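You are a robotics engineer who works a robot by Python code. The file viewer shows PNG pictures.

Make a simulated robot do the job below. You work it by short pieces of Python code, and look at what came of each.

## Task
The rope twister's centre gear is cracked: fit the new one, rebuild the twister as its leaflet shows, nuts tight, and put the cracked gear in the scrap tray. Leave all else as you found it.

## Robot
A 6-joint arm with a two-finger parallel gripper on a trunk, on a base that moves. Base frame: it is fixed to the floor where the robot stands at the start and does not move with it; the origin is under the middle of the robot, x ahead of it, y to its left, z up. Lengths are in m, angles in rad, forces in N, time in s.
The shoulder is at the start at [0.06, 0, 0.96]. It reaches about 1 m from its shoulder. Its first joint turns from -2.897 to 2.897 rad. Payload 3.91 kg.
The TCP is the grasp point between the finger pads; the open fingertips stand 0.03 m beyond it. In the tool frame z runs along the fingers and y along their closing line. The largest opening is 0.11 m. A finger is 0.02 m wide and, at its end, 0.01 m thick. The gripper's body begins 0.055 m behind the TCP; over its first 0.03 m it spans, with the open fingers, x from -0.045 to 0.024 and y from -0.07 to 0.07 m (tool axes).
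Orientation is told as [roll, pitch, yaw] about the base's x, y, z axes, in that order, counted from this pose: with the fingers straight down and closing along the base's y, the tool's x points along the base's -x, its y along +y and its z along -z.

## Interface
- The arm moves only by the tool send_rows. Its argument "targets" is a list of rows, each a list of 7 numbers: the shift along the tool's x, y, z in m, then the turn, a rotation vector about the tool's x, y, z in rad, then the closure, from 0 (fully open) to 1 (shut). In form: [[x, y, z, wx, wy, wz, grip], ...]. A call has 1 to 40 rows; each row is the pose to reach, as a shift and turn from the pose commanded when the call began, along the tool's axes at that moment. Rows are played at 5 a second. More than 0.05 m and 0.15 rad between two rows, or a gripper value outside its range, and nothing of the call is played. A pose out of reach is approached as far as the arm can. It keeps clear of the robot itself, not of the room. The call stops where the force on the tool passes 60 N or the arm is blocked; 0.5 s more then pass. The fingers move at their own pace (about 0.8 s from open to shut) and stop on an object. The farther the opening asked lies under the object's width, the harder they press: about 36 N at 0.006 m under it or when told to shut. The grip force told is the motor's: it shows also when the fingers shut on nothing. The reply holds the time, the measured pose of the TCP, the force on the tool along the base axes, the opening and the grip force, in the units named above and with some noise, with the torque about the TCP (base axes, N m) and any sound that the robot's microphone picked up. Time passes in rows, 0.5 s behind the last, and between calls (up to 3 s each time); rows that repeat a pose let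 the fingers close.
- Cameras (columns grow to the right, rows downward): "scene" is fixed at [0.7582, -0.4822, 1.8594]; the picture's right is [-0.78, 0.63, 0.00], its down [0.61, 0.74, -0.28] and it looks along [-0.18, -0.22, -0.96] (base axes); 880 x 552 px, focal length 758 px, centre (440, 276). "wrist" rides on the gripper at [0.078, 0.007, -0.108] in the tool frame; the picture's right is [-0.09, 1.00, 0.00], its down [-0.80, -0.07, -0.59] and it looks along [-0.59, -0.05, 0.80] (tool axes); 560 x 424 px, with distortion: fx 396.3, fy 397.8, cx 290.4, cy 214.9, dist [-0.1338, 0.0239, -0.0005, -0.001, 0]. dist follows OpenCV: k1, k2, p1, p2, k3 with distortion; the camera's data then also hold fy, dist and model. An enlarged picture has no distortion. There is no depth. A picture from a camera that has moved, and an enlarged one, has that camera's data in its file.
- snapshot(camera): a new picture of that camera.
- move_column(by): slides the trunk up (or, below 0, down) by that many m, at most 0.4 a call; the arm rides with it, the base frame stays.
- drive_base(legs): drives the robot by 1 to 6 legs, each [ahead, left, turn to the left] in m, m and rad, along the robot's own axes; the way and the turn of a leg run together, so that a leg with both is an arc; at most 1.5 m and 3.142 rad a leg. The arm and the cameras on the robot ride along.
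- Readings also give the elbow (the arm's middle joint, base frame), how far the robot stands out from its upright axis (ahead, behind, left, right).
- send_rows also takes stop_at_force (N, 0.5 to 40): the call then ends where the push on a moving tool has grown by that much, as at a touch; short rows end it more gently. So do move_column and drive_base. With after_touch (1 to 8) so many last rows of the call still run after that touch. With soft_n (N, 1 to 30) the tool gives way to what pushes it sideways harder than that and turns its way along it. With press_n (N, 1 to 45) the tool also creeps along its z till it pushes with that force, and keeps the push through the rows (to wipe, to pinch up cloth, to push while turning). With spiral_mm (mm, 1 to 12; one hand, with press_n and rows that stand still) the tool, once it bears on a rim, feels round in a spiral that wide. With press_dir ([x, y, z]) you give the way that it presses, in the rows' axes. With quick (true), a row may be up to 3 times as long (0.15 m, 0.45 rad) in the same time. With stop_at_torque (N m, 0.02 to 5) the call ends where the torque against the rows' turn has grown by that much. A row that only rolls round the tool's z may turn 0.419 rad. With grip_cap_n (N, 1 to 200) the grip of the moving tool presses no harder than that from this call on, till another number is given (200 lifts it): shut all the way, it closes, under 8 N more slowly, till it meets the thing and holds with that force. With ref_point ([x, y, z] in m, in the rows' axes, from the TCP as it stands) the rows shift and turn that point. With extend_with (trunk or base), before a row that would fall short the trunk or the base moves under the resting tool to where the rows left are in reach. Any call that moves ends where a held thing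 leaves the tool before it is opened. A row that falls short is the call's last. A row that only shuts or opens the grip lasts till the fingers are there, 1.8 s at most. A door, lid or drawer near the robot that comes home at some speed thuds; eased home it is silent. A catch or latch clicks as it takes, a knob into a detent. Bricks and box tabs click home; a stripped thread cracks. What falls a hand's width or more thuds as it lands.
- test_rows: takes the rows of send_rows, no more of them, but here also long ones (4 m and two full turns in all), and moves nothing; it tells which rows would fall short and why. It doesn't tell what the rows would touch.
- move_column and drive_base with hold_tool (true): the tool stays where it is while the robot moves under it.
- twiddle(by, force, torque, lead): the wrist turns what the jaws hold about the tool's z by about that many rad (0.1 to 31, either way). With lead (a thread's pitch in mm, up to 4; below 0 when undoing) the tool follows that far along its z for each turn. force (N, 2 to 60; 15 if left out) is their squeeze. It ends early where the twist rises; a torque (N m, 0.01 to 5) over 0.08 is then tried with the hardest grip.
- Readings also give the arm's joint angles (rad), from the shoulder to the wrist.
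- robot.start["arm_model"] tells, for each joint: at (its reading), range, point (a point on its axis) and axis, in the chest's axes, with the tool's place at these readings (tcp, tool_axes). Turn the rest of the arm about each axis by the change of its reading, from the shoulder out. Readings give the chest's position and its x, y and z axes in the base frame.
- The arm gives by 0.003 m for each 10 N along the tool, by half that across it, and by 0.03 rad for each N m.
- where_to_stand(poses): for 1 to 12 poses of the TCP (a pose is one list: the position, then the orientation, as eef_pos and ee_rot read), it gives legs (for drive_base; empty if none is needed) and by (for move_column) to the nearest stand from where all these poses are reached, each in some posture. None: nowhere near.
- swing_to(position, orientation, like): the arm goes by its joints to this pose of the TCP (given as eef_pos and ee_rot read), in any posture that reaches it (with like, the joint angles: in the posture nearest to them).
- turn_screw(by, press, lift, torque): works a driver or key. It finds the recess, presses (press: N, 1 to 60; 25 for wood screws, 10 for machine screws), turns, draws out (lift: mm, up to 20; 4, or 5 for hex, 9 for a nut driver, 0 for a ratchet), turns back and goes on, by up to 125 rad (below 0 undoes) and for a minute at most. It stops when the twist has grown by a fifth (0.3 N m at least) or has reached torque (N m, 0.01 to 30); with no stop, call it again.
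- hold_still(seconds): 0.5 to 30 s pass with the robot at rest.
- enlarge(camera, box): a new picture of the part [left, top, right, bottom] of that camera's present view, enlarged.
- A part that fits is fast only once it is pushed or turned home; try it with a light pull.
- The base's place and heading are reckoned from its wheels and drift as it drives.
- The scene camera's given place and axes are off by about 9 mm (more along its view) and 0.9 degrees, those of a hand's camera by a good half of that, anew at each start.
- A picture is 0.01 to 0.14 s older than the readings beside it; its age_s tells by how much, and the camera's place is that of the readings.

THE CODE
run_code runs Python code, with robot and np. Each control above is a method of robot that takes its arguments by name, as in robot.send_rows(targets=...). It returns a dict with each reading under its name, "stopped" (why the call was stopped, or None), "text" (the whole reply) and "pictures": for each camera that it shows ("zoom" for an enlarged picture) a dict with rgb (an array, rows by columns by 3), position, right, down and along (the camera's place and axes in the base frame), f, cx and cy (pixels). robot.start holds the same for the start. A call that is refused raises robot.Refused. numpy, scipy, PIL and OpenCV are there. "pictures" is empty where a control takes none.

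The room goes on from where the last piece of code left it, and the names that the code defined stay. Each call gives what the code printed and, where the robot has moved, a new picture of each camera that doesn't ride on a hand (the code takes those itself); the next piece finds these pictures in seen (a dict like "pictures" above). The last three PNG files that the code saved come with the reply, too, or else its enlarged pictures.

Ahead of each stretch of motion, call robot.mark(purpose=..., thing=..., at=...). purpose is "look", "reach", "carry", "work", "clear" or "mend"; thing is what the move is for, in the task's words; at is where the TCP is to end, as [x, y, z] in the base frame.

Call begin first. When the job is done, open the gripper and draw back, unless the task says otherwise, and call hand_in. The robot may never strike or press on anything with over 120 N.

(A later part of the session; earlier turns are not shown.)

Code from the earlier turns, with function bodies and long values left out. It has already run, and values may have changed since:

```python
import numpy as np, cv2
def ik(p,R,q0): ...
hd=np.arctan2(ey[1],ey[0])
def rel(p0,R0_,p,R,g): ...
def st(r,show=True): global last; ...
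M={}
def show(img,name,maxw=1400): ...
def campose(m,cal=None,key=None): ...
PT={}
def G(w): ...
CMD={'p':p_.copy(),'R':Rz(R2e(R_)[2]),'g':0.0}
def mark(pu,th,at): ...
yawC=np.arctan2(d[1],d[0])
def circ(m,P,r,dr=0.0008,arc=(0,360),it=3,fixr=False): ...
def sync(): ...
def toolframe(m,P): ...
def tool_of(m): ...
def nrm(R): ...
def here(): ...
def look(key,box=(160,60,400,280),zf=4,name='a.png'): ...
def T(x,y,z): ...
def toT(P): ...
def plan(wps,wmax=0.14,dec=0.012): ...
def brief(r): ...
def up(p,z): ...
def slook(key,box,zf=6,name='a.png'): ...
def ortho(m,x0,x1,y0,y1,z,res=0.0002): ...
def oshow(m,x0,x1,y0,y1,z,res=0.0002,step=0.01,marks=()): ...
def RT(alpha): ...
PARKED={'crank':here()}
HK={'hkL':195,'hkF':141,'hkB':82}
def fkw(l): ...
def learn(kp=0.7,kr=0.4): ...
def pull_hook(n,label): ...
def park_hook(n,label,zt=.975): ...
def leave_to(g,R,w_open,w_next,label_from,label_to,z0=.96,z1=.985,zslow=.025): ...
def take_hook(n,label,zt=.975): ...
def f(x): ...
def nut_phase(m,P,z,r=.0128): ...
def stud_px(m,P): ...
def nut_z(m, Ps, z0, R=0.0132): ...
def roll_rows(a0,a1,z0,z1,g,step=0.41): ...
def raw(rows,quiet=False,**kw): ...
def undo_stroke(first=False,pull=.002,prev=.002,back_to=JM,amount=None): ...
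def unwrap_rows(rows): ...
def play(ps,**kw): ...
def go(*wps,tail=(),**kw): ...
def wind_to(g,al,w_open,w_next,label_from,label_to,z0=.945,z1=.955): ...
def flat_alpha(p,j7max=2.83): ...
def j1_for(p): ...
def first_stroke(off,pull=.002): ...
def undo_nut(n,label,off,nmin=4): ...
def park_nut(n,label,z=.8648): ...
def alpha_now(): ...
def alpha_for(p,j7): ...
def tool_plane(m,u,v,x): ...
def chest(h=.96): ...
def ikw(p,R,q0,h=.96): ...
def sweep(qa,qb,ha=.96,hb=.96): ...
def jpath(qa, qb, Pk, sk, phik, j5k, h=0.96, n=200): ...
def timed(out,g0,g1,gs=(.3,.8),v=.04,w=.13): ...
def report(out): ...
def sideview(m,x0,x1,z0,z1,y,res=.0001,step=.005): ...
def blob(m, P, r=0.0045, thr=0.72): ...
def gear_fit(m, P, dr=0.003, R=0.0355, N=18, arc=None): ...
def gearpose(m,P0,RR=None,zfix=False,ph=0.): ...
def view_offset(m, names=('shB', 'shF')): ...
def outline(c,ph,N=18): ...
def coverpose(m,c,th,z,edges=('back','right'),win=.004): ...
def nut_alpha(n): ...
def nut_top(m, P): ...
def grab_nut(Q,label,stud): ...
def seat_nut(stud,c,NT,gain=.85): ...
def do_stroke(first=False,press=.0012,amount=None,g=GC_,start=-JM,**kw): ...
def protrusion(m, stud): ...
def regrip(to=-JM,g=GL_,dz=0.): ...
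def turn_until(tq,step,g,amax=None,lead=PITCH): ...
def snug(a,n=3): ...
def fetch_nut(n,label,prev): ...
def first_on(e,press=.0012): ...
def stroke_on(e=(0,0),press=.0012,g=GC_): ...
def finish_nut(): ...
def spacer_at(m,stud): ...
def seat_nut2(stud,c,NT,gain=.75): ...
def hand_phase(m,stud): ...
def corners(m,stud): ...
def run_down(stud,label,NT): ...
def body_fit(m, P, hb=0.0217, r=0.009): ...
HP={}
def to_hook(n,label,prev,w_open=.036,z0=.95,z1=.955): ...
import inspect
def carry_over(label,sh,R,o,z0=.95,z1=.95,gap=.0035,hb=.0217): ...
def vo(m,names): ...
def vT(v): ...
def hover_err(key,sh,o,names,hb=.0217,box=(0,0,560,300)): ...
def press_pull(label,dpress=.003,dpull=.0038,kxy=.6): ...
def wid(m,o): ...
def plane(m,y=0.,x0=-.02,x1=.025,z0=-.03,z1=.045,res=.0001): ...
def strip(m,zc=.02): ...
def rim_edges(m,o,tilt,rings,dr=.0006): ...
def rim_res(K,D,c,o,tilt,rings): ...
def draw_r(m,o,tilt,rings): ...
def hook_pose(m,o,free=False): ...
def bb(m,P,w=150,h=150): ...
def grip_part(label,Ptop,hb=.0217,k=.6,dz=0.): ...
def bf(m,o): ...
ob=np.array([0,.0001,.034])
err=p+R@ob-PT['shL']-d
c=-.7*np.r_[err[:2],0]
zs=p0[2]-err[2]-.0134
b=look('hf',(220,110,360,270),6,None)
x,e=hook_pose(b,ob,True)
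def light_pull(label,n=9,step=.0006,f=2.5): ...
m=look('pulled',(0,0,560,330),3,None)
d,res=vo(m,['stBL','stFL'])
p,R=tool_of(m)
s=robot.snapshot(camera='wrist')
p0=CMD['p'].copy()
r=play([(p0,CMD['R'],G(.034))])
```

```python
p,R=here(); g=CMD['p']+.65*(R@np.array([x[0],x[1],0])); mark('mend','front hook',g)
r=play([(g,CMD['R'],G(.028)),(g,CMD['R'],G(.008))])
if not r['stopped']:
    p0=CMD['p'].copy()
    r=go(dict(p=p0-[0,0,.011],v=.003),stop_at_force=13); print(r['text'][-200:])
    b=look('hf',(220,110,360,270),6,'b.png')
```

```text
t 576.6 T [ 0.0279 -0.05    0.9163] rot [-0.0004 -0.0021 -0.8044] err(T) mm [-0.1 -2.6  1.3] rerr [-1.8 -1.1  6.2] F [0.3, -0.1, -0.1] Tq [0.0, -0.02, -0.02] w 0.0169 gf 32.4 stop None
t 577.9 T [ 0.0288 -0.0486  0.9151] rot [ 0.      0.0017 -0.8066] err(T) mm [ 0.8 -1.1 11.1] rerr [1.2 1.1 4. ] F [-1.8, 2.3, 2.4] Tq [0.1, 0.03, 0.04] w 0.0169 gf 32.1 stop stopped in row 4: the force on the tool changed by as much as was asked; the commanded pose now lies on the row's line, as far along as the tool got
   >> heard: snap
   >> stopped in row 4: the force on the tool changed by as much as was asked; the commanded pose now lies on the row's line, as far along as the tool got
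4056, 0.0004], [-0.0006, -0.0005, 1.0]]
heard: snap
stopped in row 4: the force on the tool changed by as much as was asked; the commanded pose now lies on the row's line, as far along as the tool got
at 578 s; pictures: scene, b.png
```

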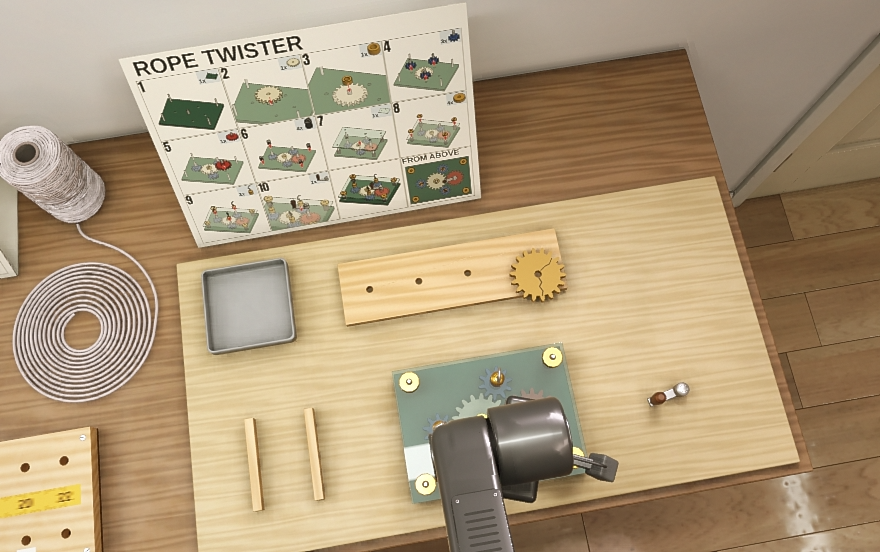

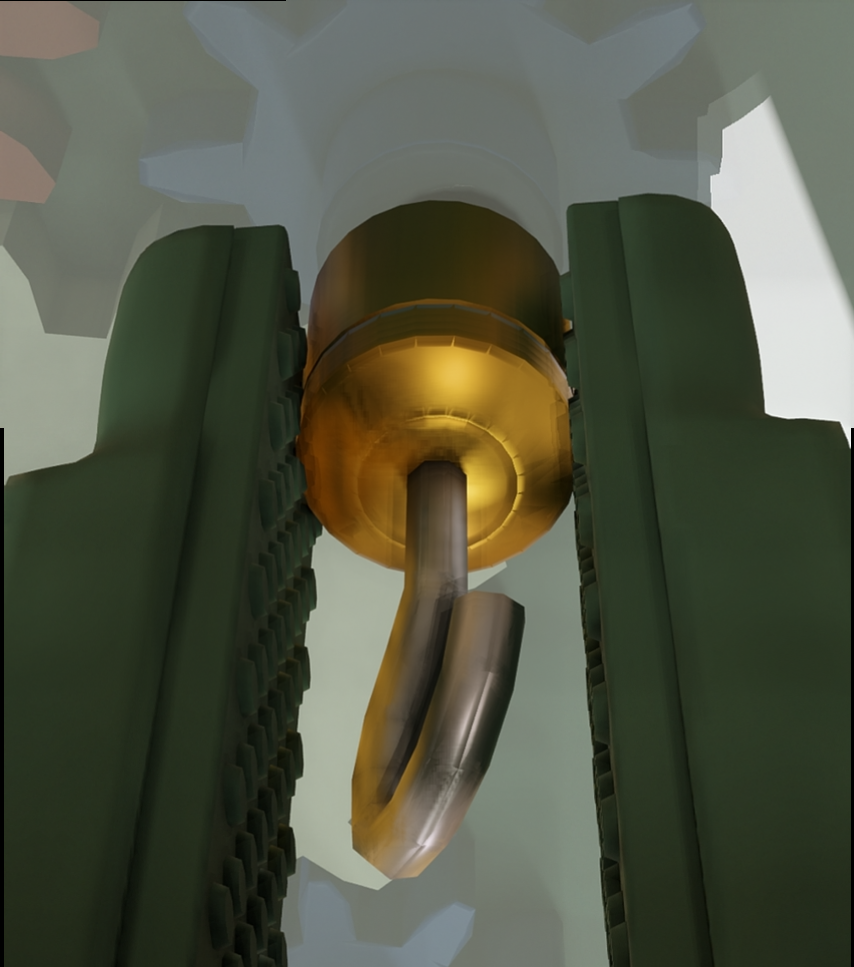

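```python
r=light_pull('front hook',f=4.5)
m=look('pulled',(220,110,360,270),6,None)
sC=slook('s18',(630,370,705,420),6,'b.png')
hubP=up(PARKED['crank'][0],.8544); Ph,rr=blob(sC,hubP,r=.009,thr=.5); print(toT(hubP),toT(Ph),rr)
show(oshow(sC,.22,.30,-.03,.025,.8544,.0001,.01,[toT(hubP),toT(Ph)]),'b.png')
print(yawC, alpha_now())
```

```text
t 579.9 T [ 0.027  -0.0485  0.9159] rot [ 0.001   0.0031 -0.805 ] err(T) mm [-1.  -1.1 -4.6] rerr [2.9 1.4 5.6] F [-1.5, 0.6, -0.9] Tq [-0.01, 0.0, -0.01] w 0.0169 gf 32.2 stop stopped in row 7: the force on the tool changed by as much as was asked; the commanded pose now lies on the row's line, as far along as the tool got
   >> stopped in row 7: the force on the tool changed by as much as was asked; the commanded pose now lies on the row's line, as far along as the tool got
rise mm 0.7887559029551294
[ 0.2751 -0.0016  0.8544] [ 0.2718 -0.0004  0.8544] 0.00581710651660113
-0.27420907557458674 160.0
at 580 s; pictures: scene, b.png
```

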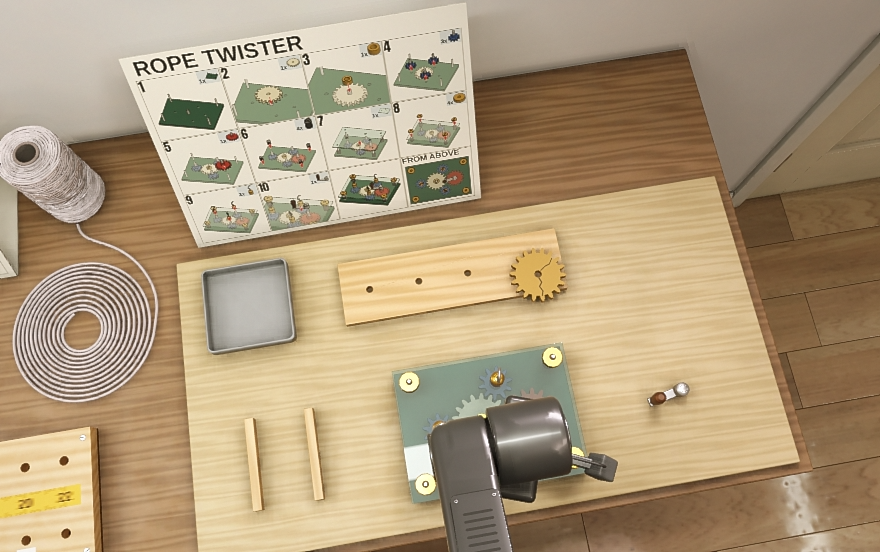

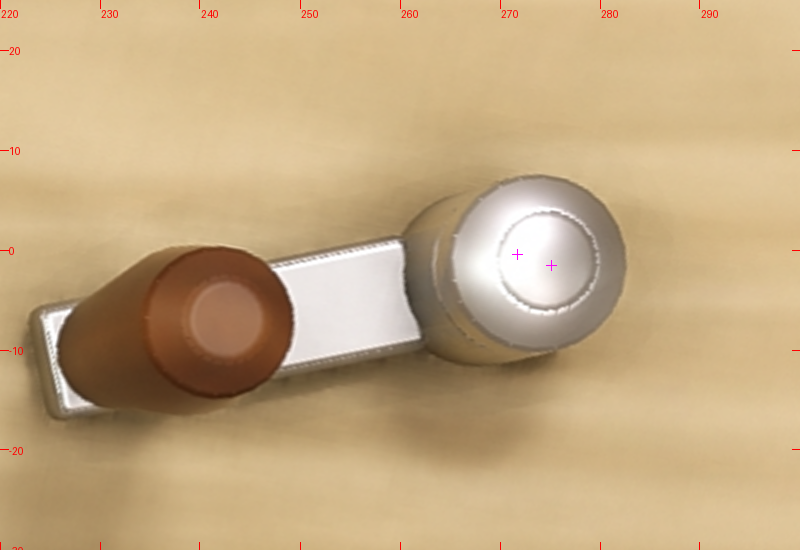

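```python
HP['crank']=T(.2749,-.0012,.8544); HK['crank']=np.degrees(yawC-hd)%360+90; HK['crank']%=360; print(HK['crank'])
p0=CMD['p'].copy(); mark('clear','front hook',p0); r=play([(p0,CMD['R'],G(.034))]); learn(.4,.5)
if 'pop' not in r['text']:
    g=up(HP['crank'],.8655); p0=CMD['p'].copy(); mark('reach','crank',g)
    go(dict(p=up(p0,.99),v=.035,r=.02),dict(p=up(g,.96),R=RT(HK['crank']),r=.025),dict(p=g+[0,0,.025],v=.03),dict(p=g,v=.012))
    m=look('crank_over'); Q,e=body_fit(m,HP['crank']); print('hub',toT(Q),e,toolframe(m,Q)*1e3)
    Q2,r2,e2=circ(m,HP['crank'],.005,dr=.002); print(toolframe(m,Q2)*1e3,r2,e2)
```

```text
190.73306620314366
t 580.4 T [ 0.0268 -0.0481  0.9167] rot [ 0.0003  0.0048 -0.8051] err(T) mm [-1.2 -0.6  0.8] rerr [3.7 3.1 5.5] F [0.4, -0.6, -0.4] Tq [0.0, 0.01, -0.01] w 0.0338 gf 0.0 stop None
   >> mean force: [-0.48, 0.18, -0.57]
t 583.7 T [ 0.2758 -0.0018  0.8647] rot [-0.0041 -0.0032 -0.2814] err(T) mm [ 0.9 -0.6 -0.8] rerr [-4.9 -2.  -7.2] F [-1.1, -0.5, 0.4] Tq [0.01, 0.04, -0.01] w 0.0338 gf 0.1 stop None
hub [ 0.2756 -0.0012  0.8544] 0.025255725330611666 [-0.1055 -0.5654 10.3419]
[ 0.2128 -0.5115 10.3406] 0.004929186055759866 0.016639080428536034
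at 584 s; pictures: scene, a.png
```

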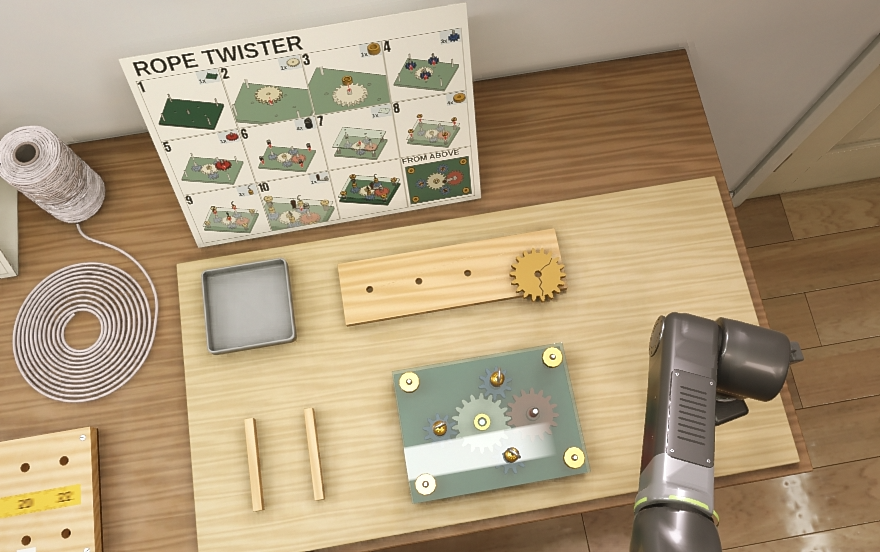

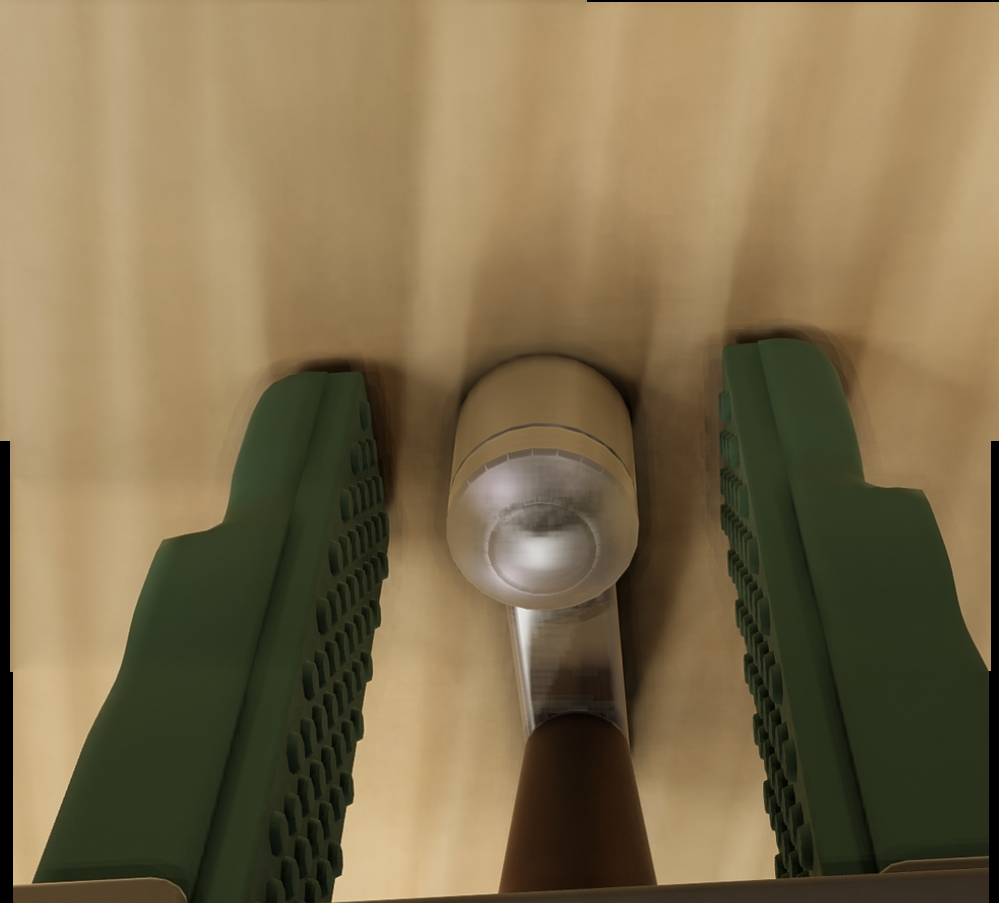

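```python
oC=grip_part('crank',Q); print(last['width'],last['stopped'])
if .015<last['width']<.019 and np.hypot(*oC[:2])<.002 and not last['stopped']:
    g=carry_over('crank','shR',RT(HK['crank']),oC,z0=.95,z1=.955,gap=.006)
    m=look('hover_shR',(0,0,560,330),3); print(toT(g),toT(here()[0]))
    b=look('hf',(220,110,360,270),6,'b.png')
    for k in ['part_in','hf']:
        x,e=hook_pose(M[k],oC+[0,0,.0217],True); print(k,x*1e3,e,bf(M[k],oC))
```

```text
t 584.4 T [ 0.2747 -0.0015  0.8647] rot [-0.0025 -0.0044 -0.2714] err(T) mm [-0.2 -0.3 -0.8] rerr [-3.6 -3.6  2.8] F [0.0, 0.2, -0.5] Tq [0.03, -0.01, 0.01] w 0.017 gf 34.1 stop None
   >> mean force: [0.18, 0.27, -0.1]
in hand [-0.448  -0.0174 10.3148] 0.01812505280269642
0.017 None
t 587.1 T [ 0.0699 -0.0029  0.9314] rot [-0.0003 -0.0049 -0.2732] err(T) mm [ 1.7 -2.6 -0. ] rerr [-1.6 -4.6  1. ] F [0.9, 0.5, -1.0] Tq [-0.02, 0.03, 0.02] w 0.017 gf 34.0 stop None
[ 0.0682 -0.0003  0.9314] [ 0.0699 -0.0029  0.9314]
part_in [ 0.8701  0.1489 29.6905 -3.1806  2.1992] 0.017013924260974797 [-0.4433 -0.0166 10.3148]
hf [  1.1743   0.1562  28.9221  -0.8142 -20.9617] 0.02096167749914577 [-0.4306  0.0014 10.3147]
at 587 s; pictures: scene, a.png, b.png
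```

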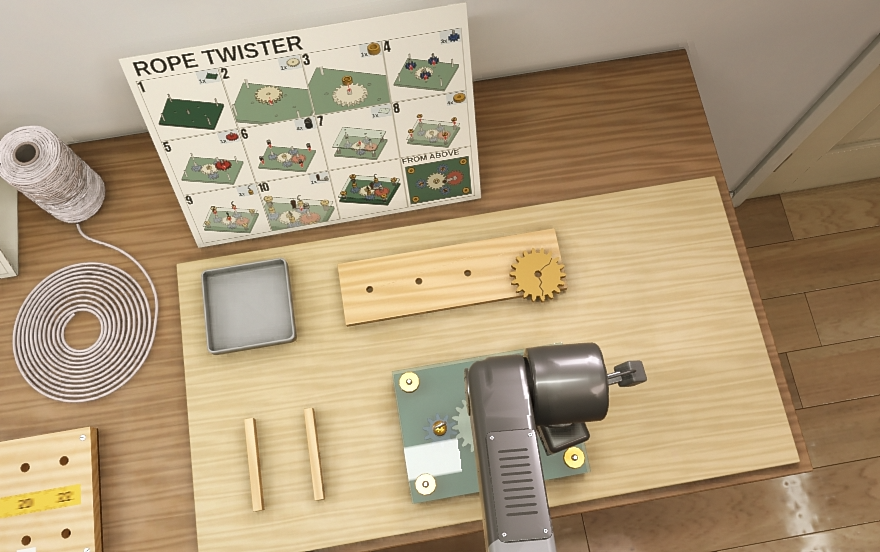

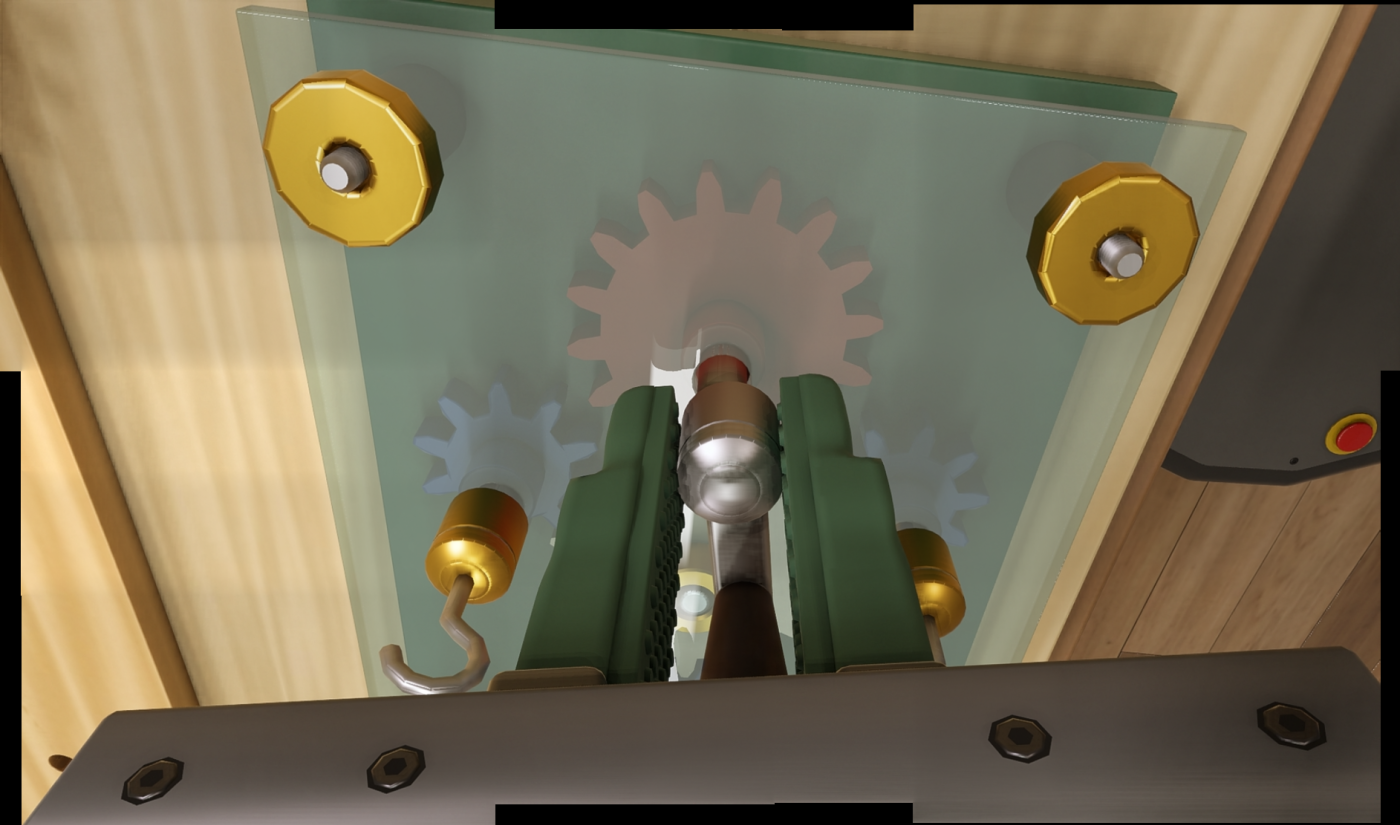

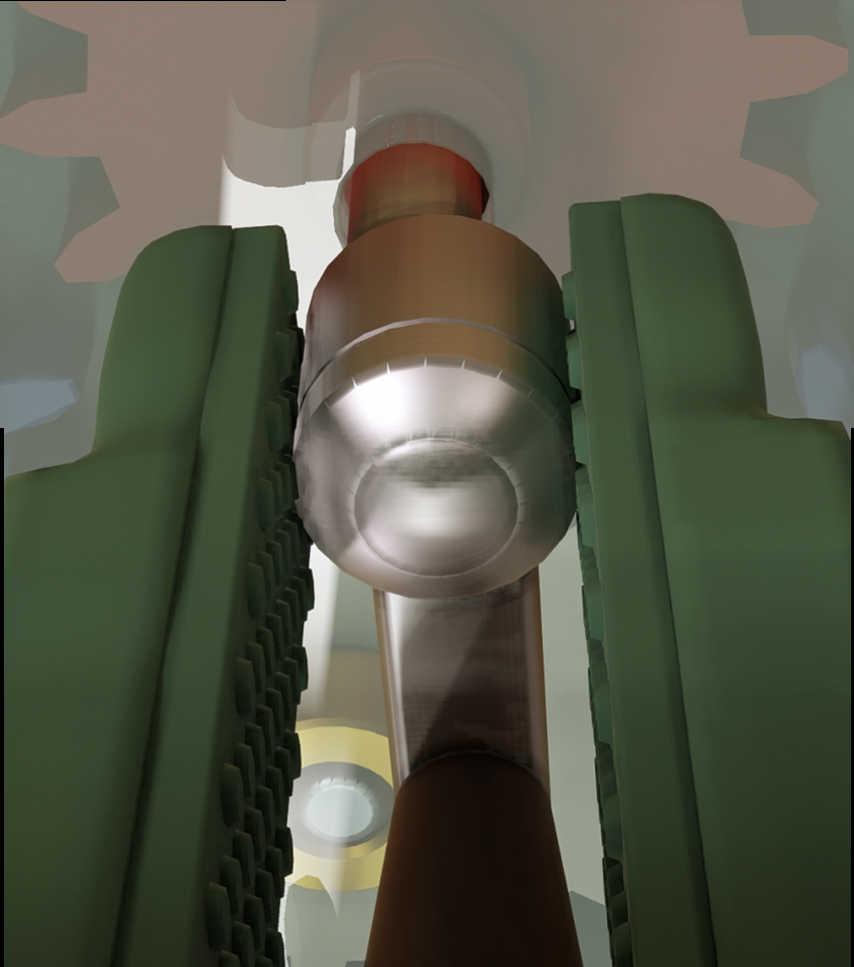

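```python
m=M['hover_shR']; p,R=tool_of(m); d,res=vo(m,['stBR','stFR']); print(vT(d)*1e3,res)
ob=np.array([.0001,.00005,.0310]); err=p+R@ob-PT['shR']-d; print(vT(err)*1e3)
if np.hypot(*err[:2])<.004 and np.abs(res).max()<2 and err[2]>.004:
    p0=CMD['p'].copy(); c=-.8*np.r_[err[:2],0]; zs=p0[2]-err[2]-.0134
    mark('work','crank',up(p0+c,zs))
    r=go(dict(p=p0+c-[0,0,err[2]-.002],v=.003),dict(p=up(p0+c,zs-.007),v=.004),stop_at_force=14)
    m=look('on_shR',(0,0,560,330),3,'a.png'); d,res=vo(m,['stBR','stFR']); p,R=tool_of(m); print(vT(d)*1e3,vT(p+R@ob-PT['shR']-d)*1e3,bf(m,oC))
```

```text
[ 0.4503 -0.798  -0.2315] [ 0.0056 -0.0507 -0.0059  0.0534]
[ 1.636  -1.7893  7.2179]
t 589.4 T [0.0682 0.0003 0.9121] rot [-0.0043 -0.0037 -0.2724] err(T) mm [ 1.2 -0.8  8.4] rerr [-5.2 -2.4  1.8] F [1.1, 1.4, 3.0] Tq [0.01, 0.02, 0.0] w 0.017 gf 34.4 stop stopped in row 8: the force on the tool changed by as much as was asked; the commanded pose now lies on the row's line, as far along as the tool got
   >> heard: snap
   >> stopped in row 8: the force on the tool changed by as much as was asked; the commanded pose now lies on the row's line, as far along as the tool got
[0.5275 0.1915 0.4564] [ -0.2019   0.5388 -12.7081] [-0.4808 -0.0416 10.315 ]
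at 589 s; pictures: scene, a.png
```

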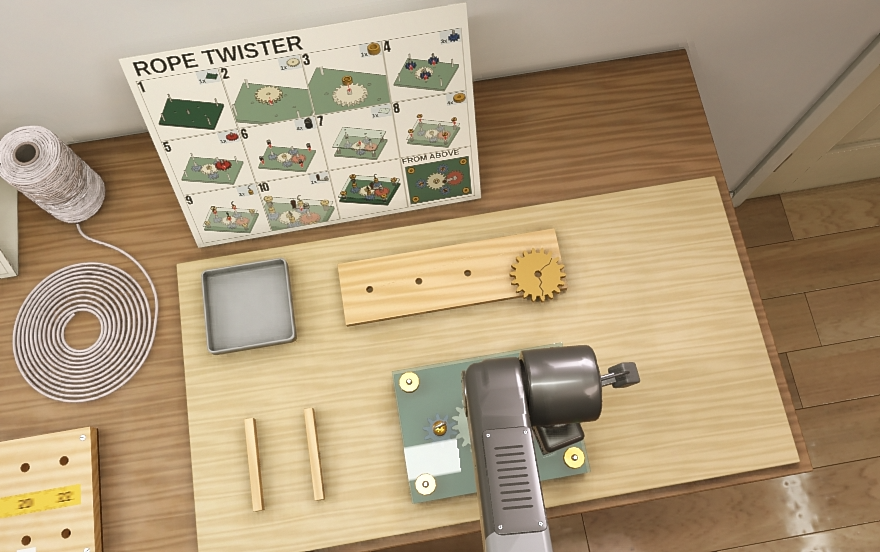

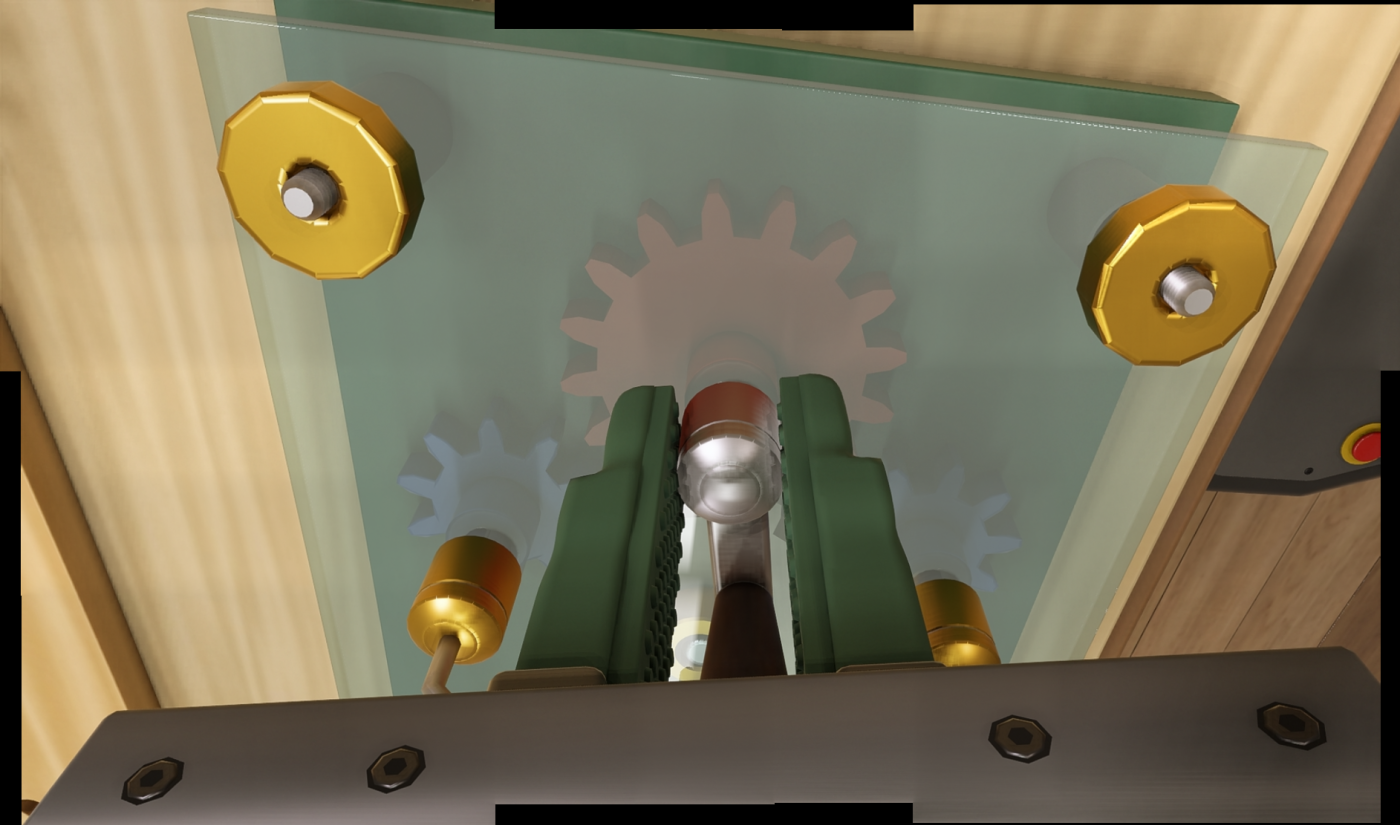

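```python
r=light_pull('crank',f=4.8)
sG=slook('s19',(495,235,585,315),6,None)
for ph in (9,):
    xg,e,n,rr=gearpose(sG,T(.117,.19,.8555),RR=.0313,zfix=True,ph=np.radians(ph)); print(toT(xg[:3]),np.degrees(xg[3]),e,n,rr)
marks=[toT(xg[:3])]+[toT(xg[:3])[:2]+.0385*np.array([np.cos(xg[3]+np.radians(20*k)),np.sin(xg[3]+np.radians(20*k))]) for k in range(18)]
show(oshow(sG,.06,.175,.135,.25,.8555,.00012,.01,marks),'a.png')
sT=slook('s20',(185,240,315,370),6,None)
show(oshow(sT,-.38,-.20,.12,.30,.8345,.0002,.02),'b.png')
```

```text
t 591.3 T [0.068  0.0004 0.912 ] rot [ 0.0052 -0.0044 -0.2726] err(T) mm [ 0.7 -0.3 -5.6] rerr [ 3.8 -5.7  1.6] F [-0.5, 0.3, -1.3] Tq [0.04, 0.01, -0.01] w 0.017 gf 33.9 stop stopped in row 7: the force on the tool changed by as much as was asked; the commanded pose now lies on the row's line, as far along as the tool got
   >> stopped in row 7: the force on the tool changed by as much as was asked; the commanded pose now lies on the row's line, as far along as the tool got
rise mm -0.10474496741208483
[0.1158 0.1885 0.8555] 8.885849176873688 0.03 53 0.031279614480258525
at 591 s; pictures: scene, a.png, b.png
```

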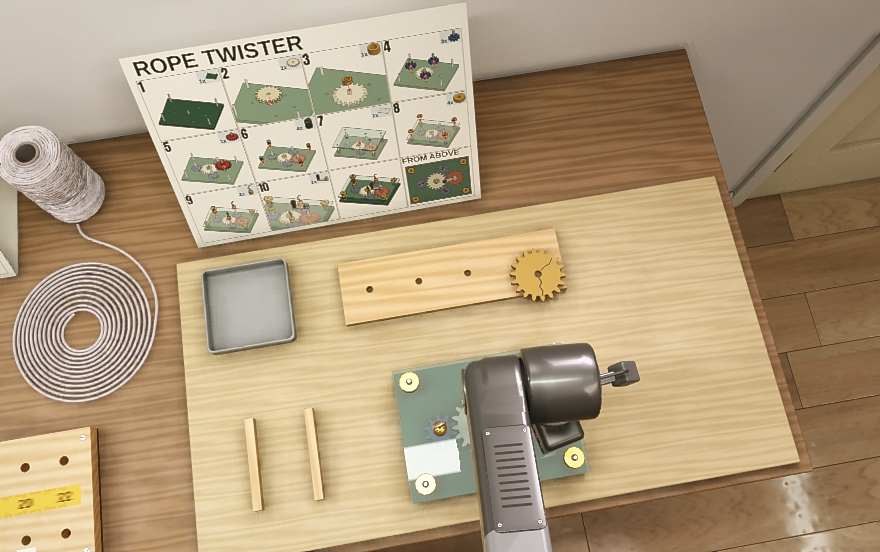

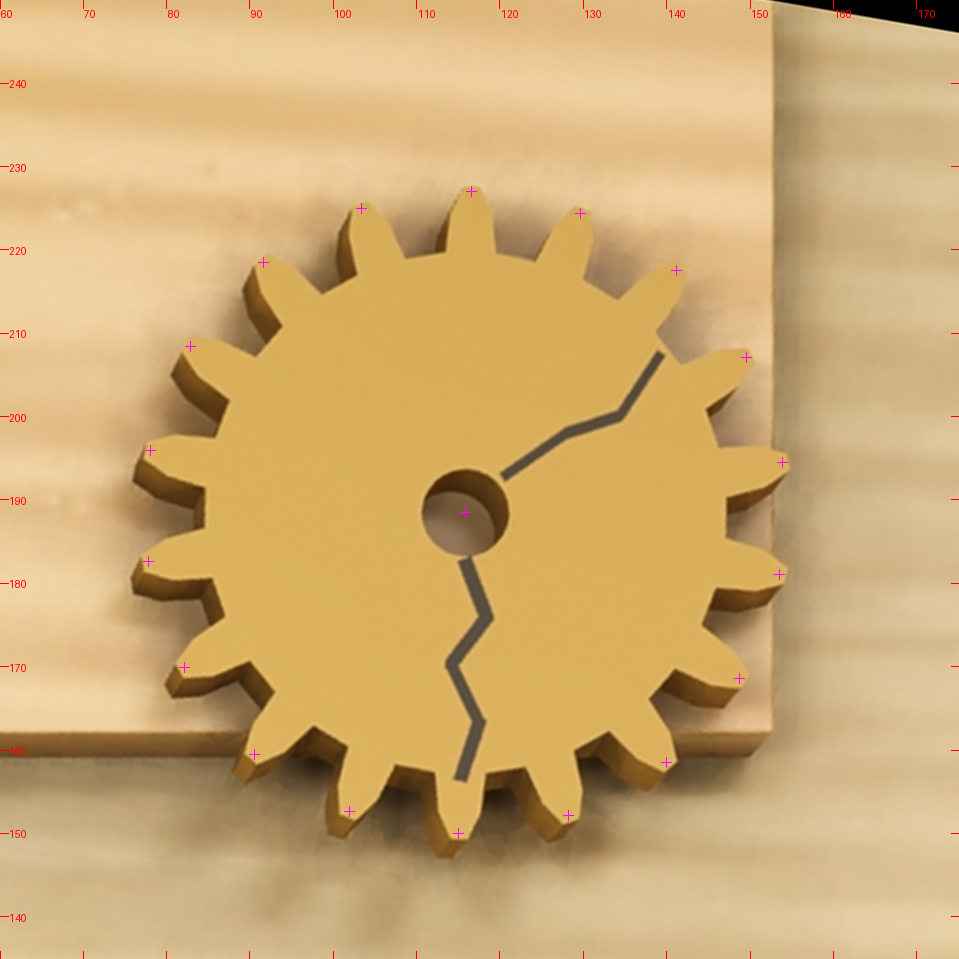

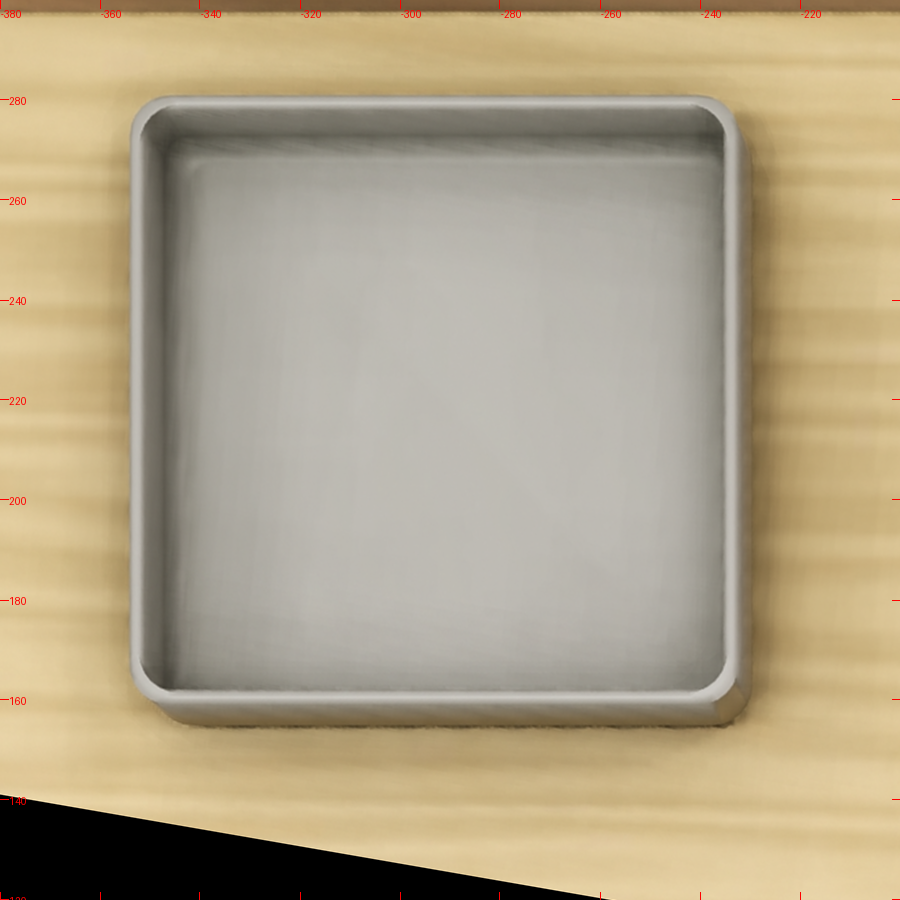

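```python
cT=toT(campose(sT)[0]); print(cT)
aG=np.degrees(xg[3])+10+20+90; print(aG)
tray=T(cT[0]+(-.293-cT[0])*.978,cT[1]+(.220-cT[1])*.978,.868); print(toT(tray))
g=up(xg[:3],.8785)
rows=unwrap_rows([rel(CMD['p'],CMD['R'],p_,RT(aG),.3) for p_ in [up(CMD['p'],.985),up(g,.97),g,up(g,.93),up(tray,.93),tray,up(tray,1.0)]])
t=robot.test_rows(targets=[[float(v) for v in row] for row in rows]); print(t['text'][:500])
p0=CMD['p'].copy(); mark('clear','crank',p0); r=play([(p0,CMD['R'],G(.034))]); learn(.4,.5)
if 'pop' not in r['text']:
    p0=CMD['p'].copy(); mark('reach','cracked gear',g)
    go(dict(p=up(p0,.99),v=.035,r=.02),dict(p=up(g,.975),R=RT(aG),g=G(.089),r=.025),dict(p=g+[0,0,.03],v=.03),dict(p=g+[0,0,.012],v=.012))
    m=look('old_over',(60,0,520,330),3); xo,e,n,rr=gearpose(m,xg[:3],RR=.0313,ph=xg[3]); print(toT(xo[:3]),np.degrees(xo[3]),e,n,toolframe(m,xo[:3])*1e3)
```

```text
[-0.0688 -0.0898  1.8693]
128.8858491768737
[-0.2881  0.2132  0.868 ]
would fall short: row 5, 7 (row 5: joint 3 at its end (1 is at the shoulder); short by 0.013 m and 0.0 rad; the last pose is in reach with the trunk moved by 0.1 m; with extend_with the robot looks for a place from which the rows are in reach)
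t 591.8 T [0.0681 0.0011 0.9125] rot [-0.0015 -0.0025 -0.2727] err(T) mm [0.7 0.4 0.4] rerr [-2.2 -2.   1.5] F [0.2, 0.1, 0.0] Tq [0.06, 0.0, 0.01] w 0.0341 gf 0.2 stop None
   >> mean force: [0.6, 0.26, -0.89]
t 595.6 T [0.1156 0.1903 0.8877] rot [ 0.0036 -0.0037 -1.3588] err(T) mm [-0.2  1.8 -2.8] rerr [-2.8 -4.3 -5.2] F [0.0, 0.7, 0.5] Tq [-0.01, 0.0, 0.01] w 0.089 gf 0.0 stop None
[0.1162 0.1886 0.8545] 8.835701232001204 0.021 52 [ 1.7809  0.5151 33.1894]
at 596 s; pictures: scene, a.png
```

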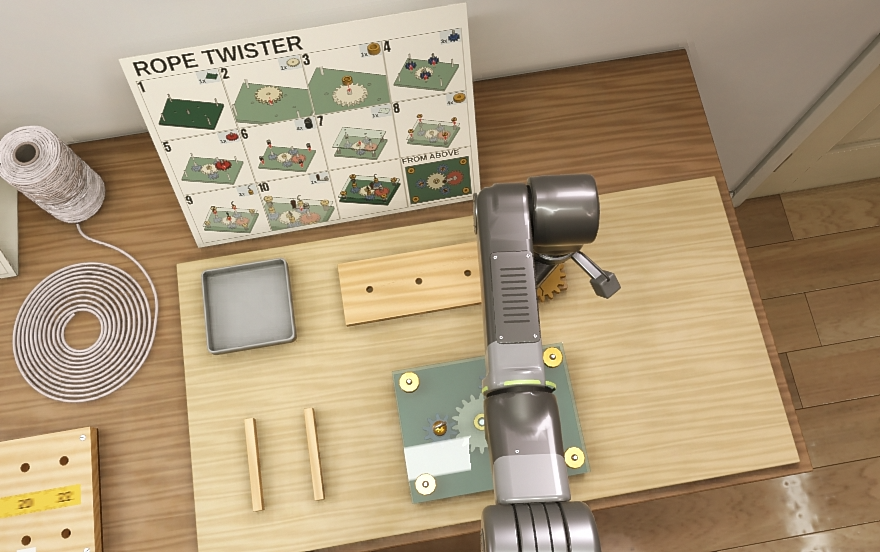

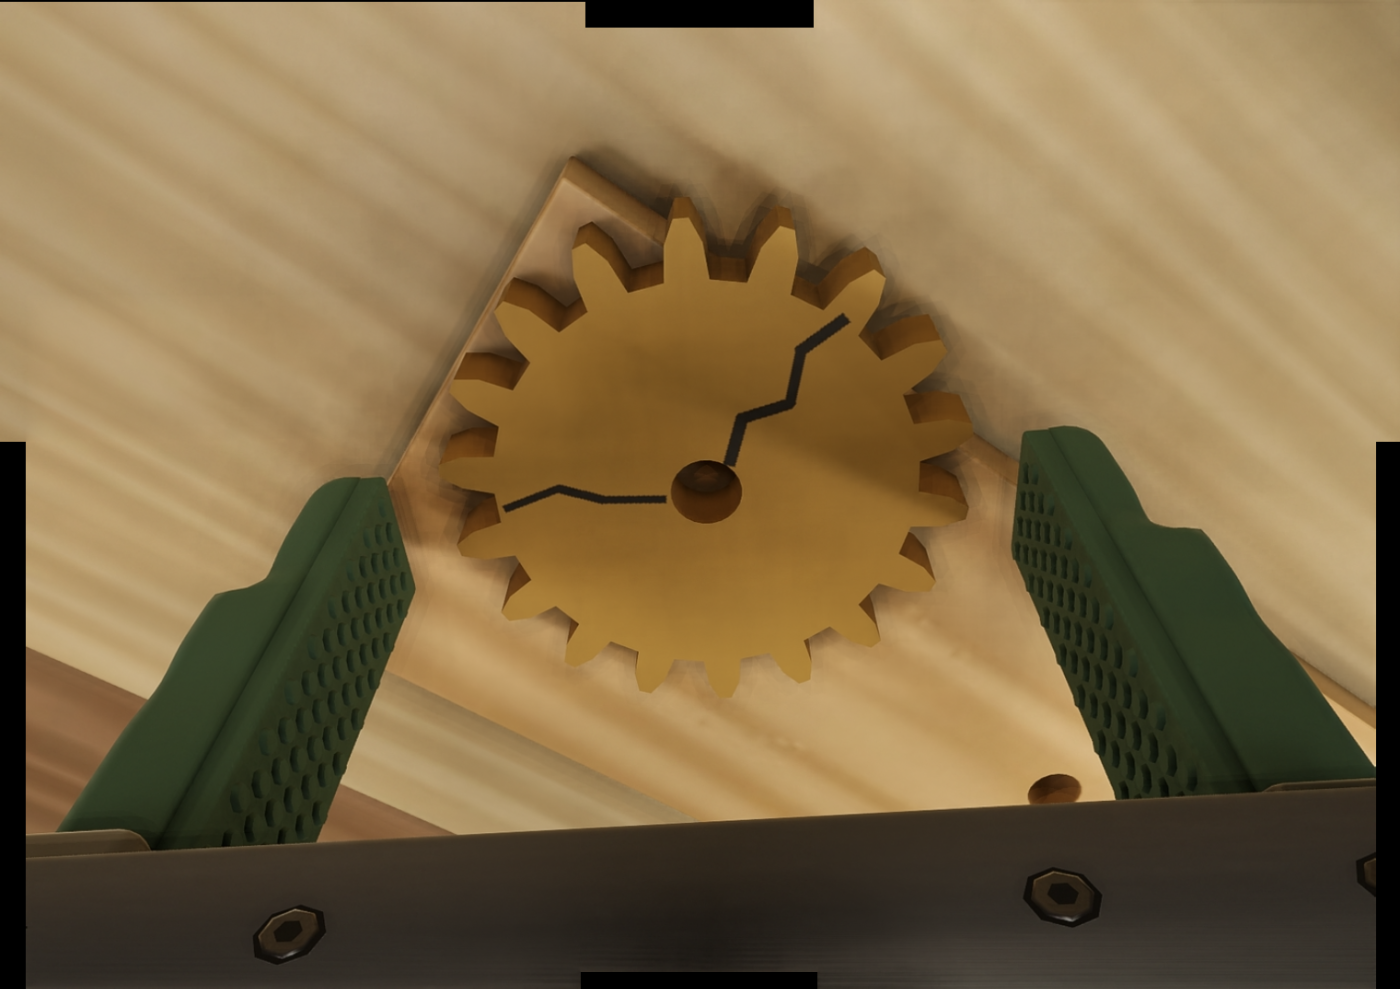

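```python
p,R=here(); o=toolframe(m,xo[:3]); g=CMD['p']+.75*(R@np.array([o[0],o[1],0]))-[0,0,o[2]-.0232]
mark('reach','cracked gear',g)
r=go(dict(p=g,g=G(.086),v=.005))
m=look('old_at',(60,0,520,330),3); xo,e,n,rr=gearpose(m,xo[:3],RR=.0313,ph=xo[3]); print(toT(xo[:3]),np.degrees(xo[3]),e,n,toolframe(m,xo[:3])*1e3)
print(last.keys()); print([ (j['range']) for j in robot.start['arm_model']['joints']] if 'joints' in robot.start['arm_model'] else robot.start['arm_model'])
```

```text
t 596.7 T [0.1153 0.188  0.8779] rot [ 0.0016  0.0041 -1.3583] err(T) mm [-1.   0.8 -2.6] rerr [ 4.4 -0.7 -4.6] F [-0.3, -0.1, -0.1] Tq [0.0, -0.02, 0.0] w 0.086 gf 0.0 stop None
[0.1154 0.1883 0.854 ] 8.821709645021269 0.027 51 [-0.3207 -0.2328 23.8318]
dict_keys(['stopped', 'text', 'time_s', 'eef_pos', 'ee_rot', 'force', 'torque', 'width', 'grasp_force', 'joint angles', 'elbow', "joints allow a turn about the tool's z of", 'trunk travel left (down, up)', 'robot x, y, heading', 'stands out', 'chest position', 'chest axes', 'pictures'])
{'at': [0.11432, 0.2995, 0.0, 1.7544, -0.00017, 1.08769, -0.11432], 'range': [[-2.86234, 2.86234], [-1.46608, 2.05949], [0.0, 0.0], [0.03491, 2.6529], [-2.86234, 2.86234], [-2.00713, 2.00713], [-3.00197, 3.00197]], 'point': [[0.0596, 0.0002, -0.1798], [0.0595, 0.0002, 0.0002], [0.0972, -0.0041, 0.1234], [0.1378, -0.0087, 0.4258], [0.2162, -0.0177, 0.3281], [0.4242, -0.1071, 0.2145], [0.4242, -0.1072, 0.1445]], 'axis': [[0.0005, -0.0002, -1.0], [0.1141, 0.9935, -0.0002], [0.0, 0.0, 0.0], [0.1141, 0.9935, -0.0002], [0.88, -0.1011, -0.4641], [0.114, 0.9935, -0.0003], [0.0005, -0.0003, -1.0]], 'slides': [False, False, False, False, False, False, False], 'tcp': [0.4243, -0.1072, 0.0095], 'tool_axes': [[-1.0, 0.0, -0.0005], [0.0, 1.0, -0.0003], [0.0005, -0.0003, -1.0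]]}
at 597 s; pictures: scene, a.png
```

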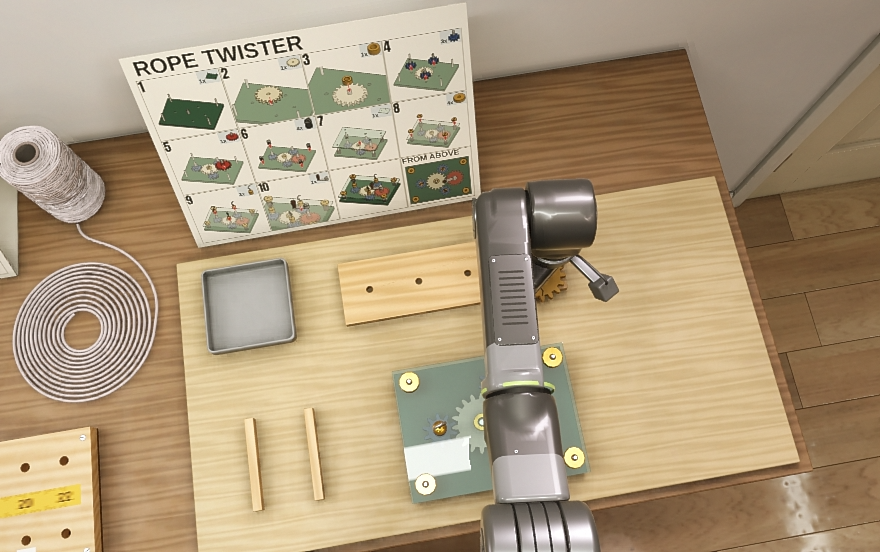

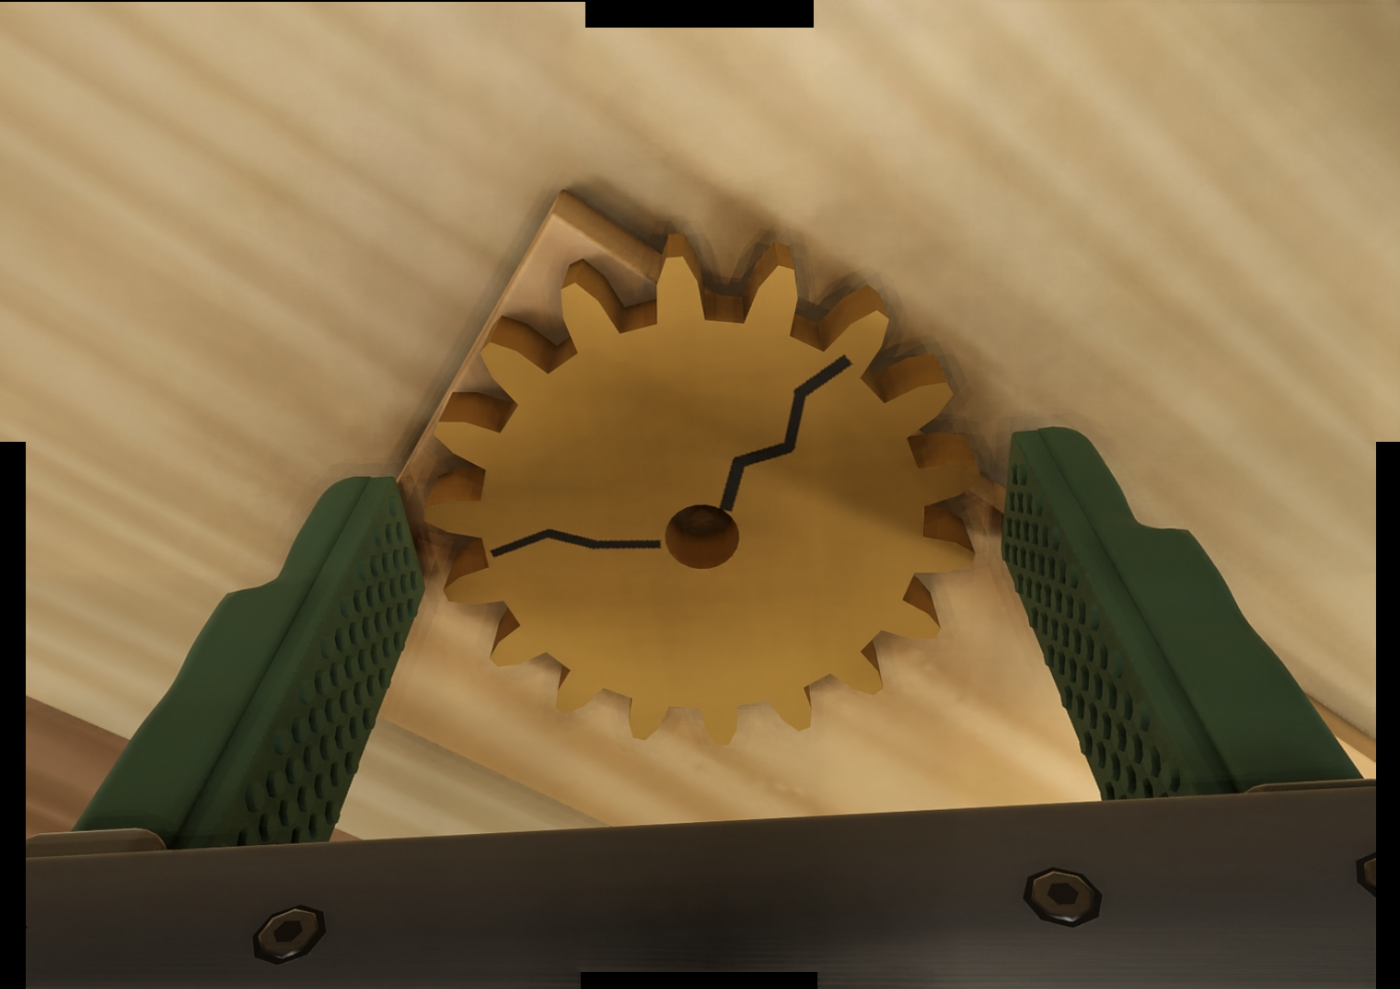

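```python
q0=np.array(last['joint angles']); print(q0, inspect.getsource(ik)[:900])
for h in (.93,.98,1.03,1.08,1.13):
    out=[]
    for z in (.868,.90,.93):
        res=ikw(up(tray,z),RT(aG),q0,h); out.append(res)
    print(h,out)
for dz in (0,-.05,-.1,-.15):
    rows=unwrap_rows([rel(CMD['p'],CMD['R'],up(tray,z+dz),RT(aG),.3) for z in (.868,.90,.93)])
    print(dz,robot.test_rows(targets=[[float(v) for v in row] for row in rows])['text'][:150])
```

```text
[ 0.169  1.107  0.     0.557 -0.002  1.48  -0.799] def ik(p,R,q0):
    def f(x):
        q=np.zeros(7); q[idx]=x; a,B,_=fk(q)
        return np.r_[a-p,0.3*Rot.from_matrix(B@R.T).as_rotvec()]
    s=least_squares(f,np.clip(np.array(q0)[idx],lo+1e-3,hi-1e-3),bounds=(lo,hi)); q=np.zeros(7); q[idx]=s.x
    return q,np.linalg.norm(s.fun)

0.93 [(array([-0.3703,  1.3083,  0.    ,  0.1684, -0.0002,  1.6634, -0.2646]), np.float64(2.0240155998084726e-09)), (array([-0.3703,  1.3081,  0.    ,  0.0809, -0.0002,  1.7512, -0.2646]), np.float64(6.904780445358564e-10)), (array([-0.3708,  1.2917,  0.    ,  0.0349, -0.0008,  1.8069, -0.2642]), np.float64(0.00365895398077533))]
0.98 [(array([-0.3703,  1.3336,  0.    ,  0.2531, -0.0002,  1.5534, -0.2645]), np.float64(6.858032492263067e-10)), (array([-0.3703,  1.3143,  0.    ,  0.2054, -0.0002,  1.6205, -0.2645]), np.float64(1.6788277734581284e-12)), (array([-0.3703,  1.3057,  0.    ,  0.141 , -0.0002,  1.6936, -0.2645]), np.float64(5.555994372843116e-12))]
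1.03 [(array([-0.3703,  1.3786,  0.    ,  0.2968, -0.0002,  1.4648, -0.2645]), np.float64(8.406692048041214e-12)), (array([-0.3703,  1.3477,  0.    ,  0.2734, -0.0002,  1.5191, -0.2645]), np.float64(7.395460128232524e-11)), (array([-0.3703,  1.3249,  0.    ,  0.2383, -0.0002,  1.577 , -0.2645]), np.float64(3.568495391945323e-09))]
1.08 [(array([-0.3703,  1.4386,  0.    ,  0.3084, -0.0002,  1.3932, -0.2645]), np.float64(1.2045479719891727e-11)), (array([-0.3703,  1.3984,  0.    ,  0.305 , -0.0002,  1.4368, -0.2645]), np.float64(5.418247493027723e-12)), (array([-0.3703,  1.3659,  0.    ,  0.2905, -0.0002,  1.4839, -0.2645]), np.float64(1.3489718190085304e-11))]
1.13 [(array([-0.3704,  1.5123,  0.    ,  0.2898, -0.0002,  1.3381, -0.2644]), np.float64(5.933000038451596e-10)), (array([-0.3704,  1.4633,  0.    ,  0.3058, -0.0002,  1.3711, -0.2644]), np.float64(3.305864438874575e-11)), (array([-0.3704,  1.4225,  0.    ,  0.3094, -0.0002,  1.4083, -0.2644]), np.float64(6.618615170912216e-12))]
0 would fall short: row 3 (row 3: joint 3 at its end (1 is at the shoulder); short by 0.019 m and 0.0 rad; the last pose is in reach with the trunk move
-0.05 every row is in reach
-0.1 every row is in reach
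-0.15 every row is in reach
at 597 s; pictures: scene
```

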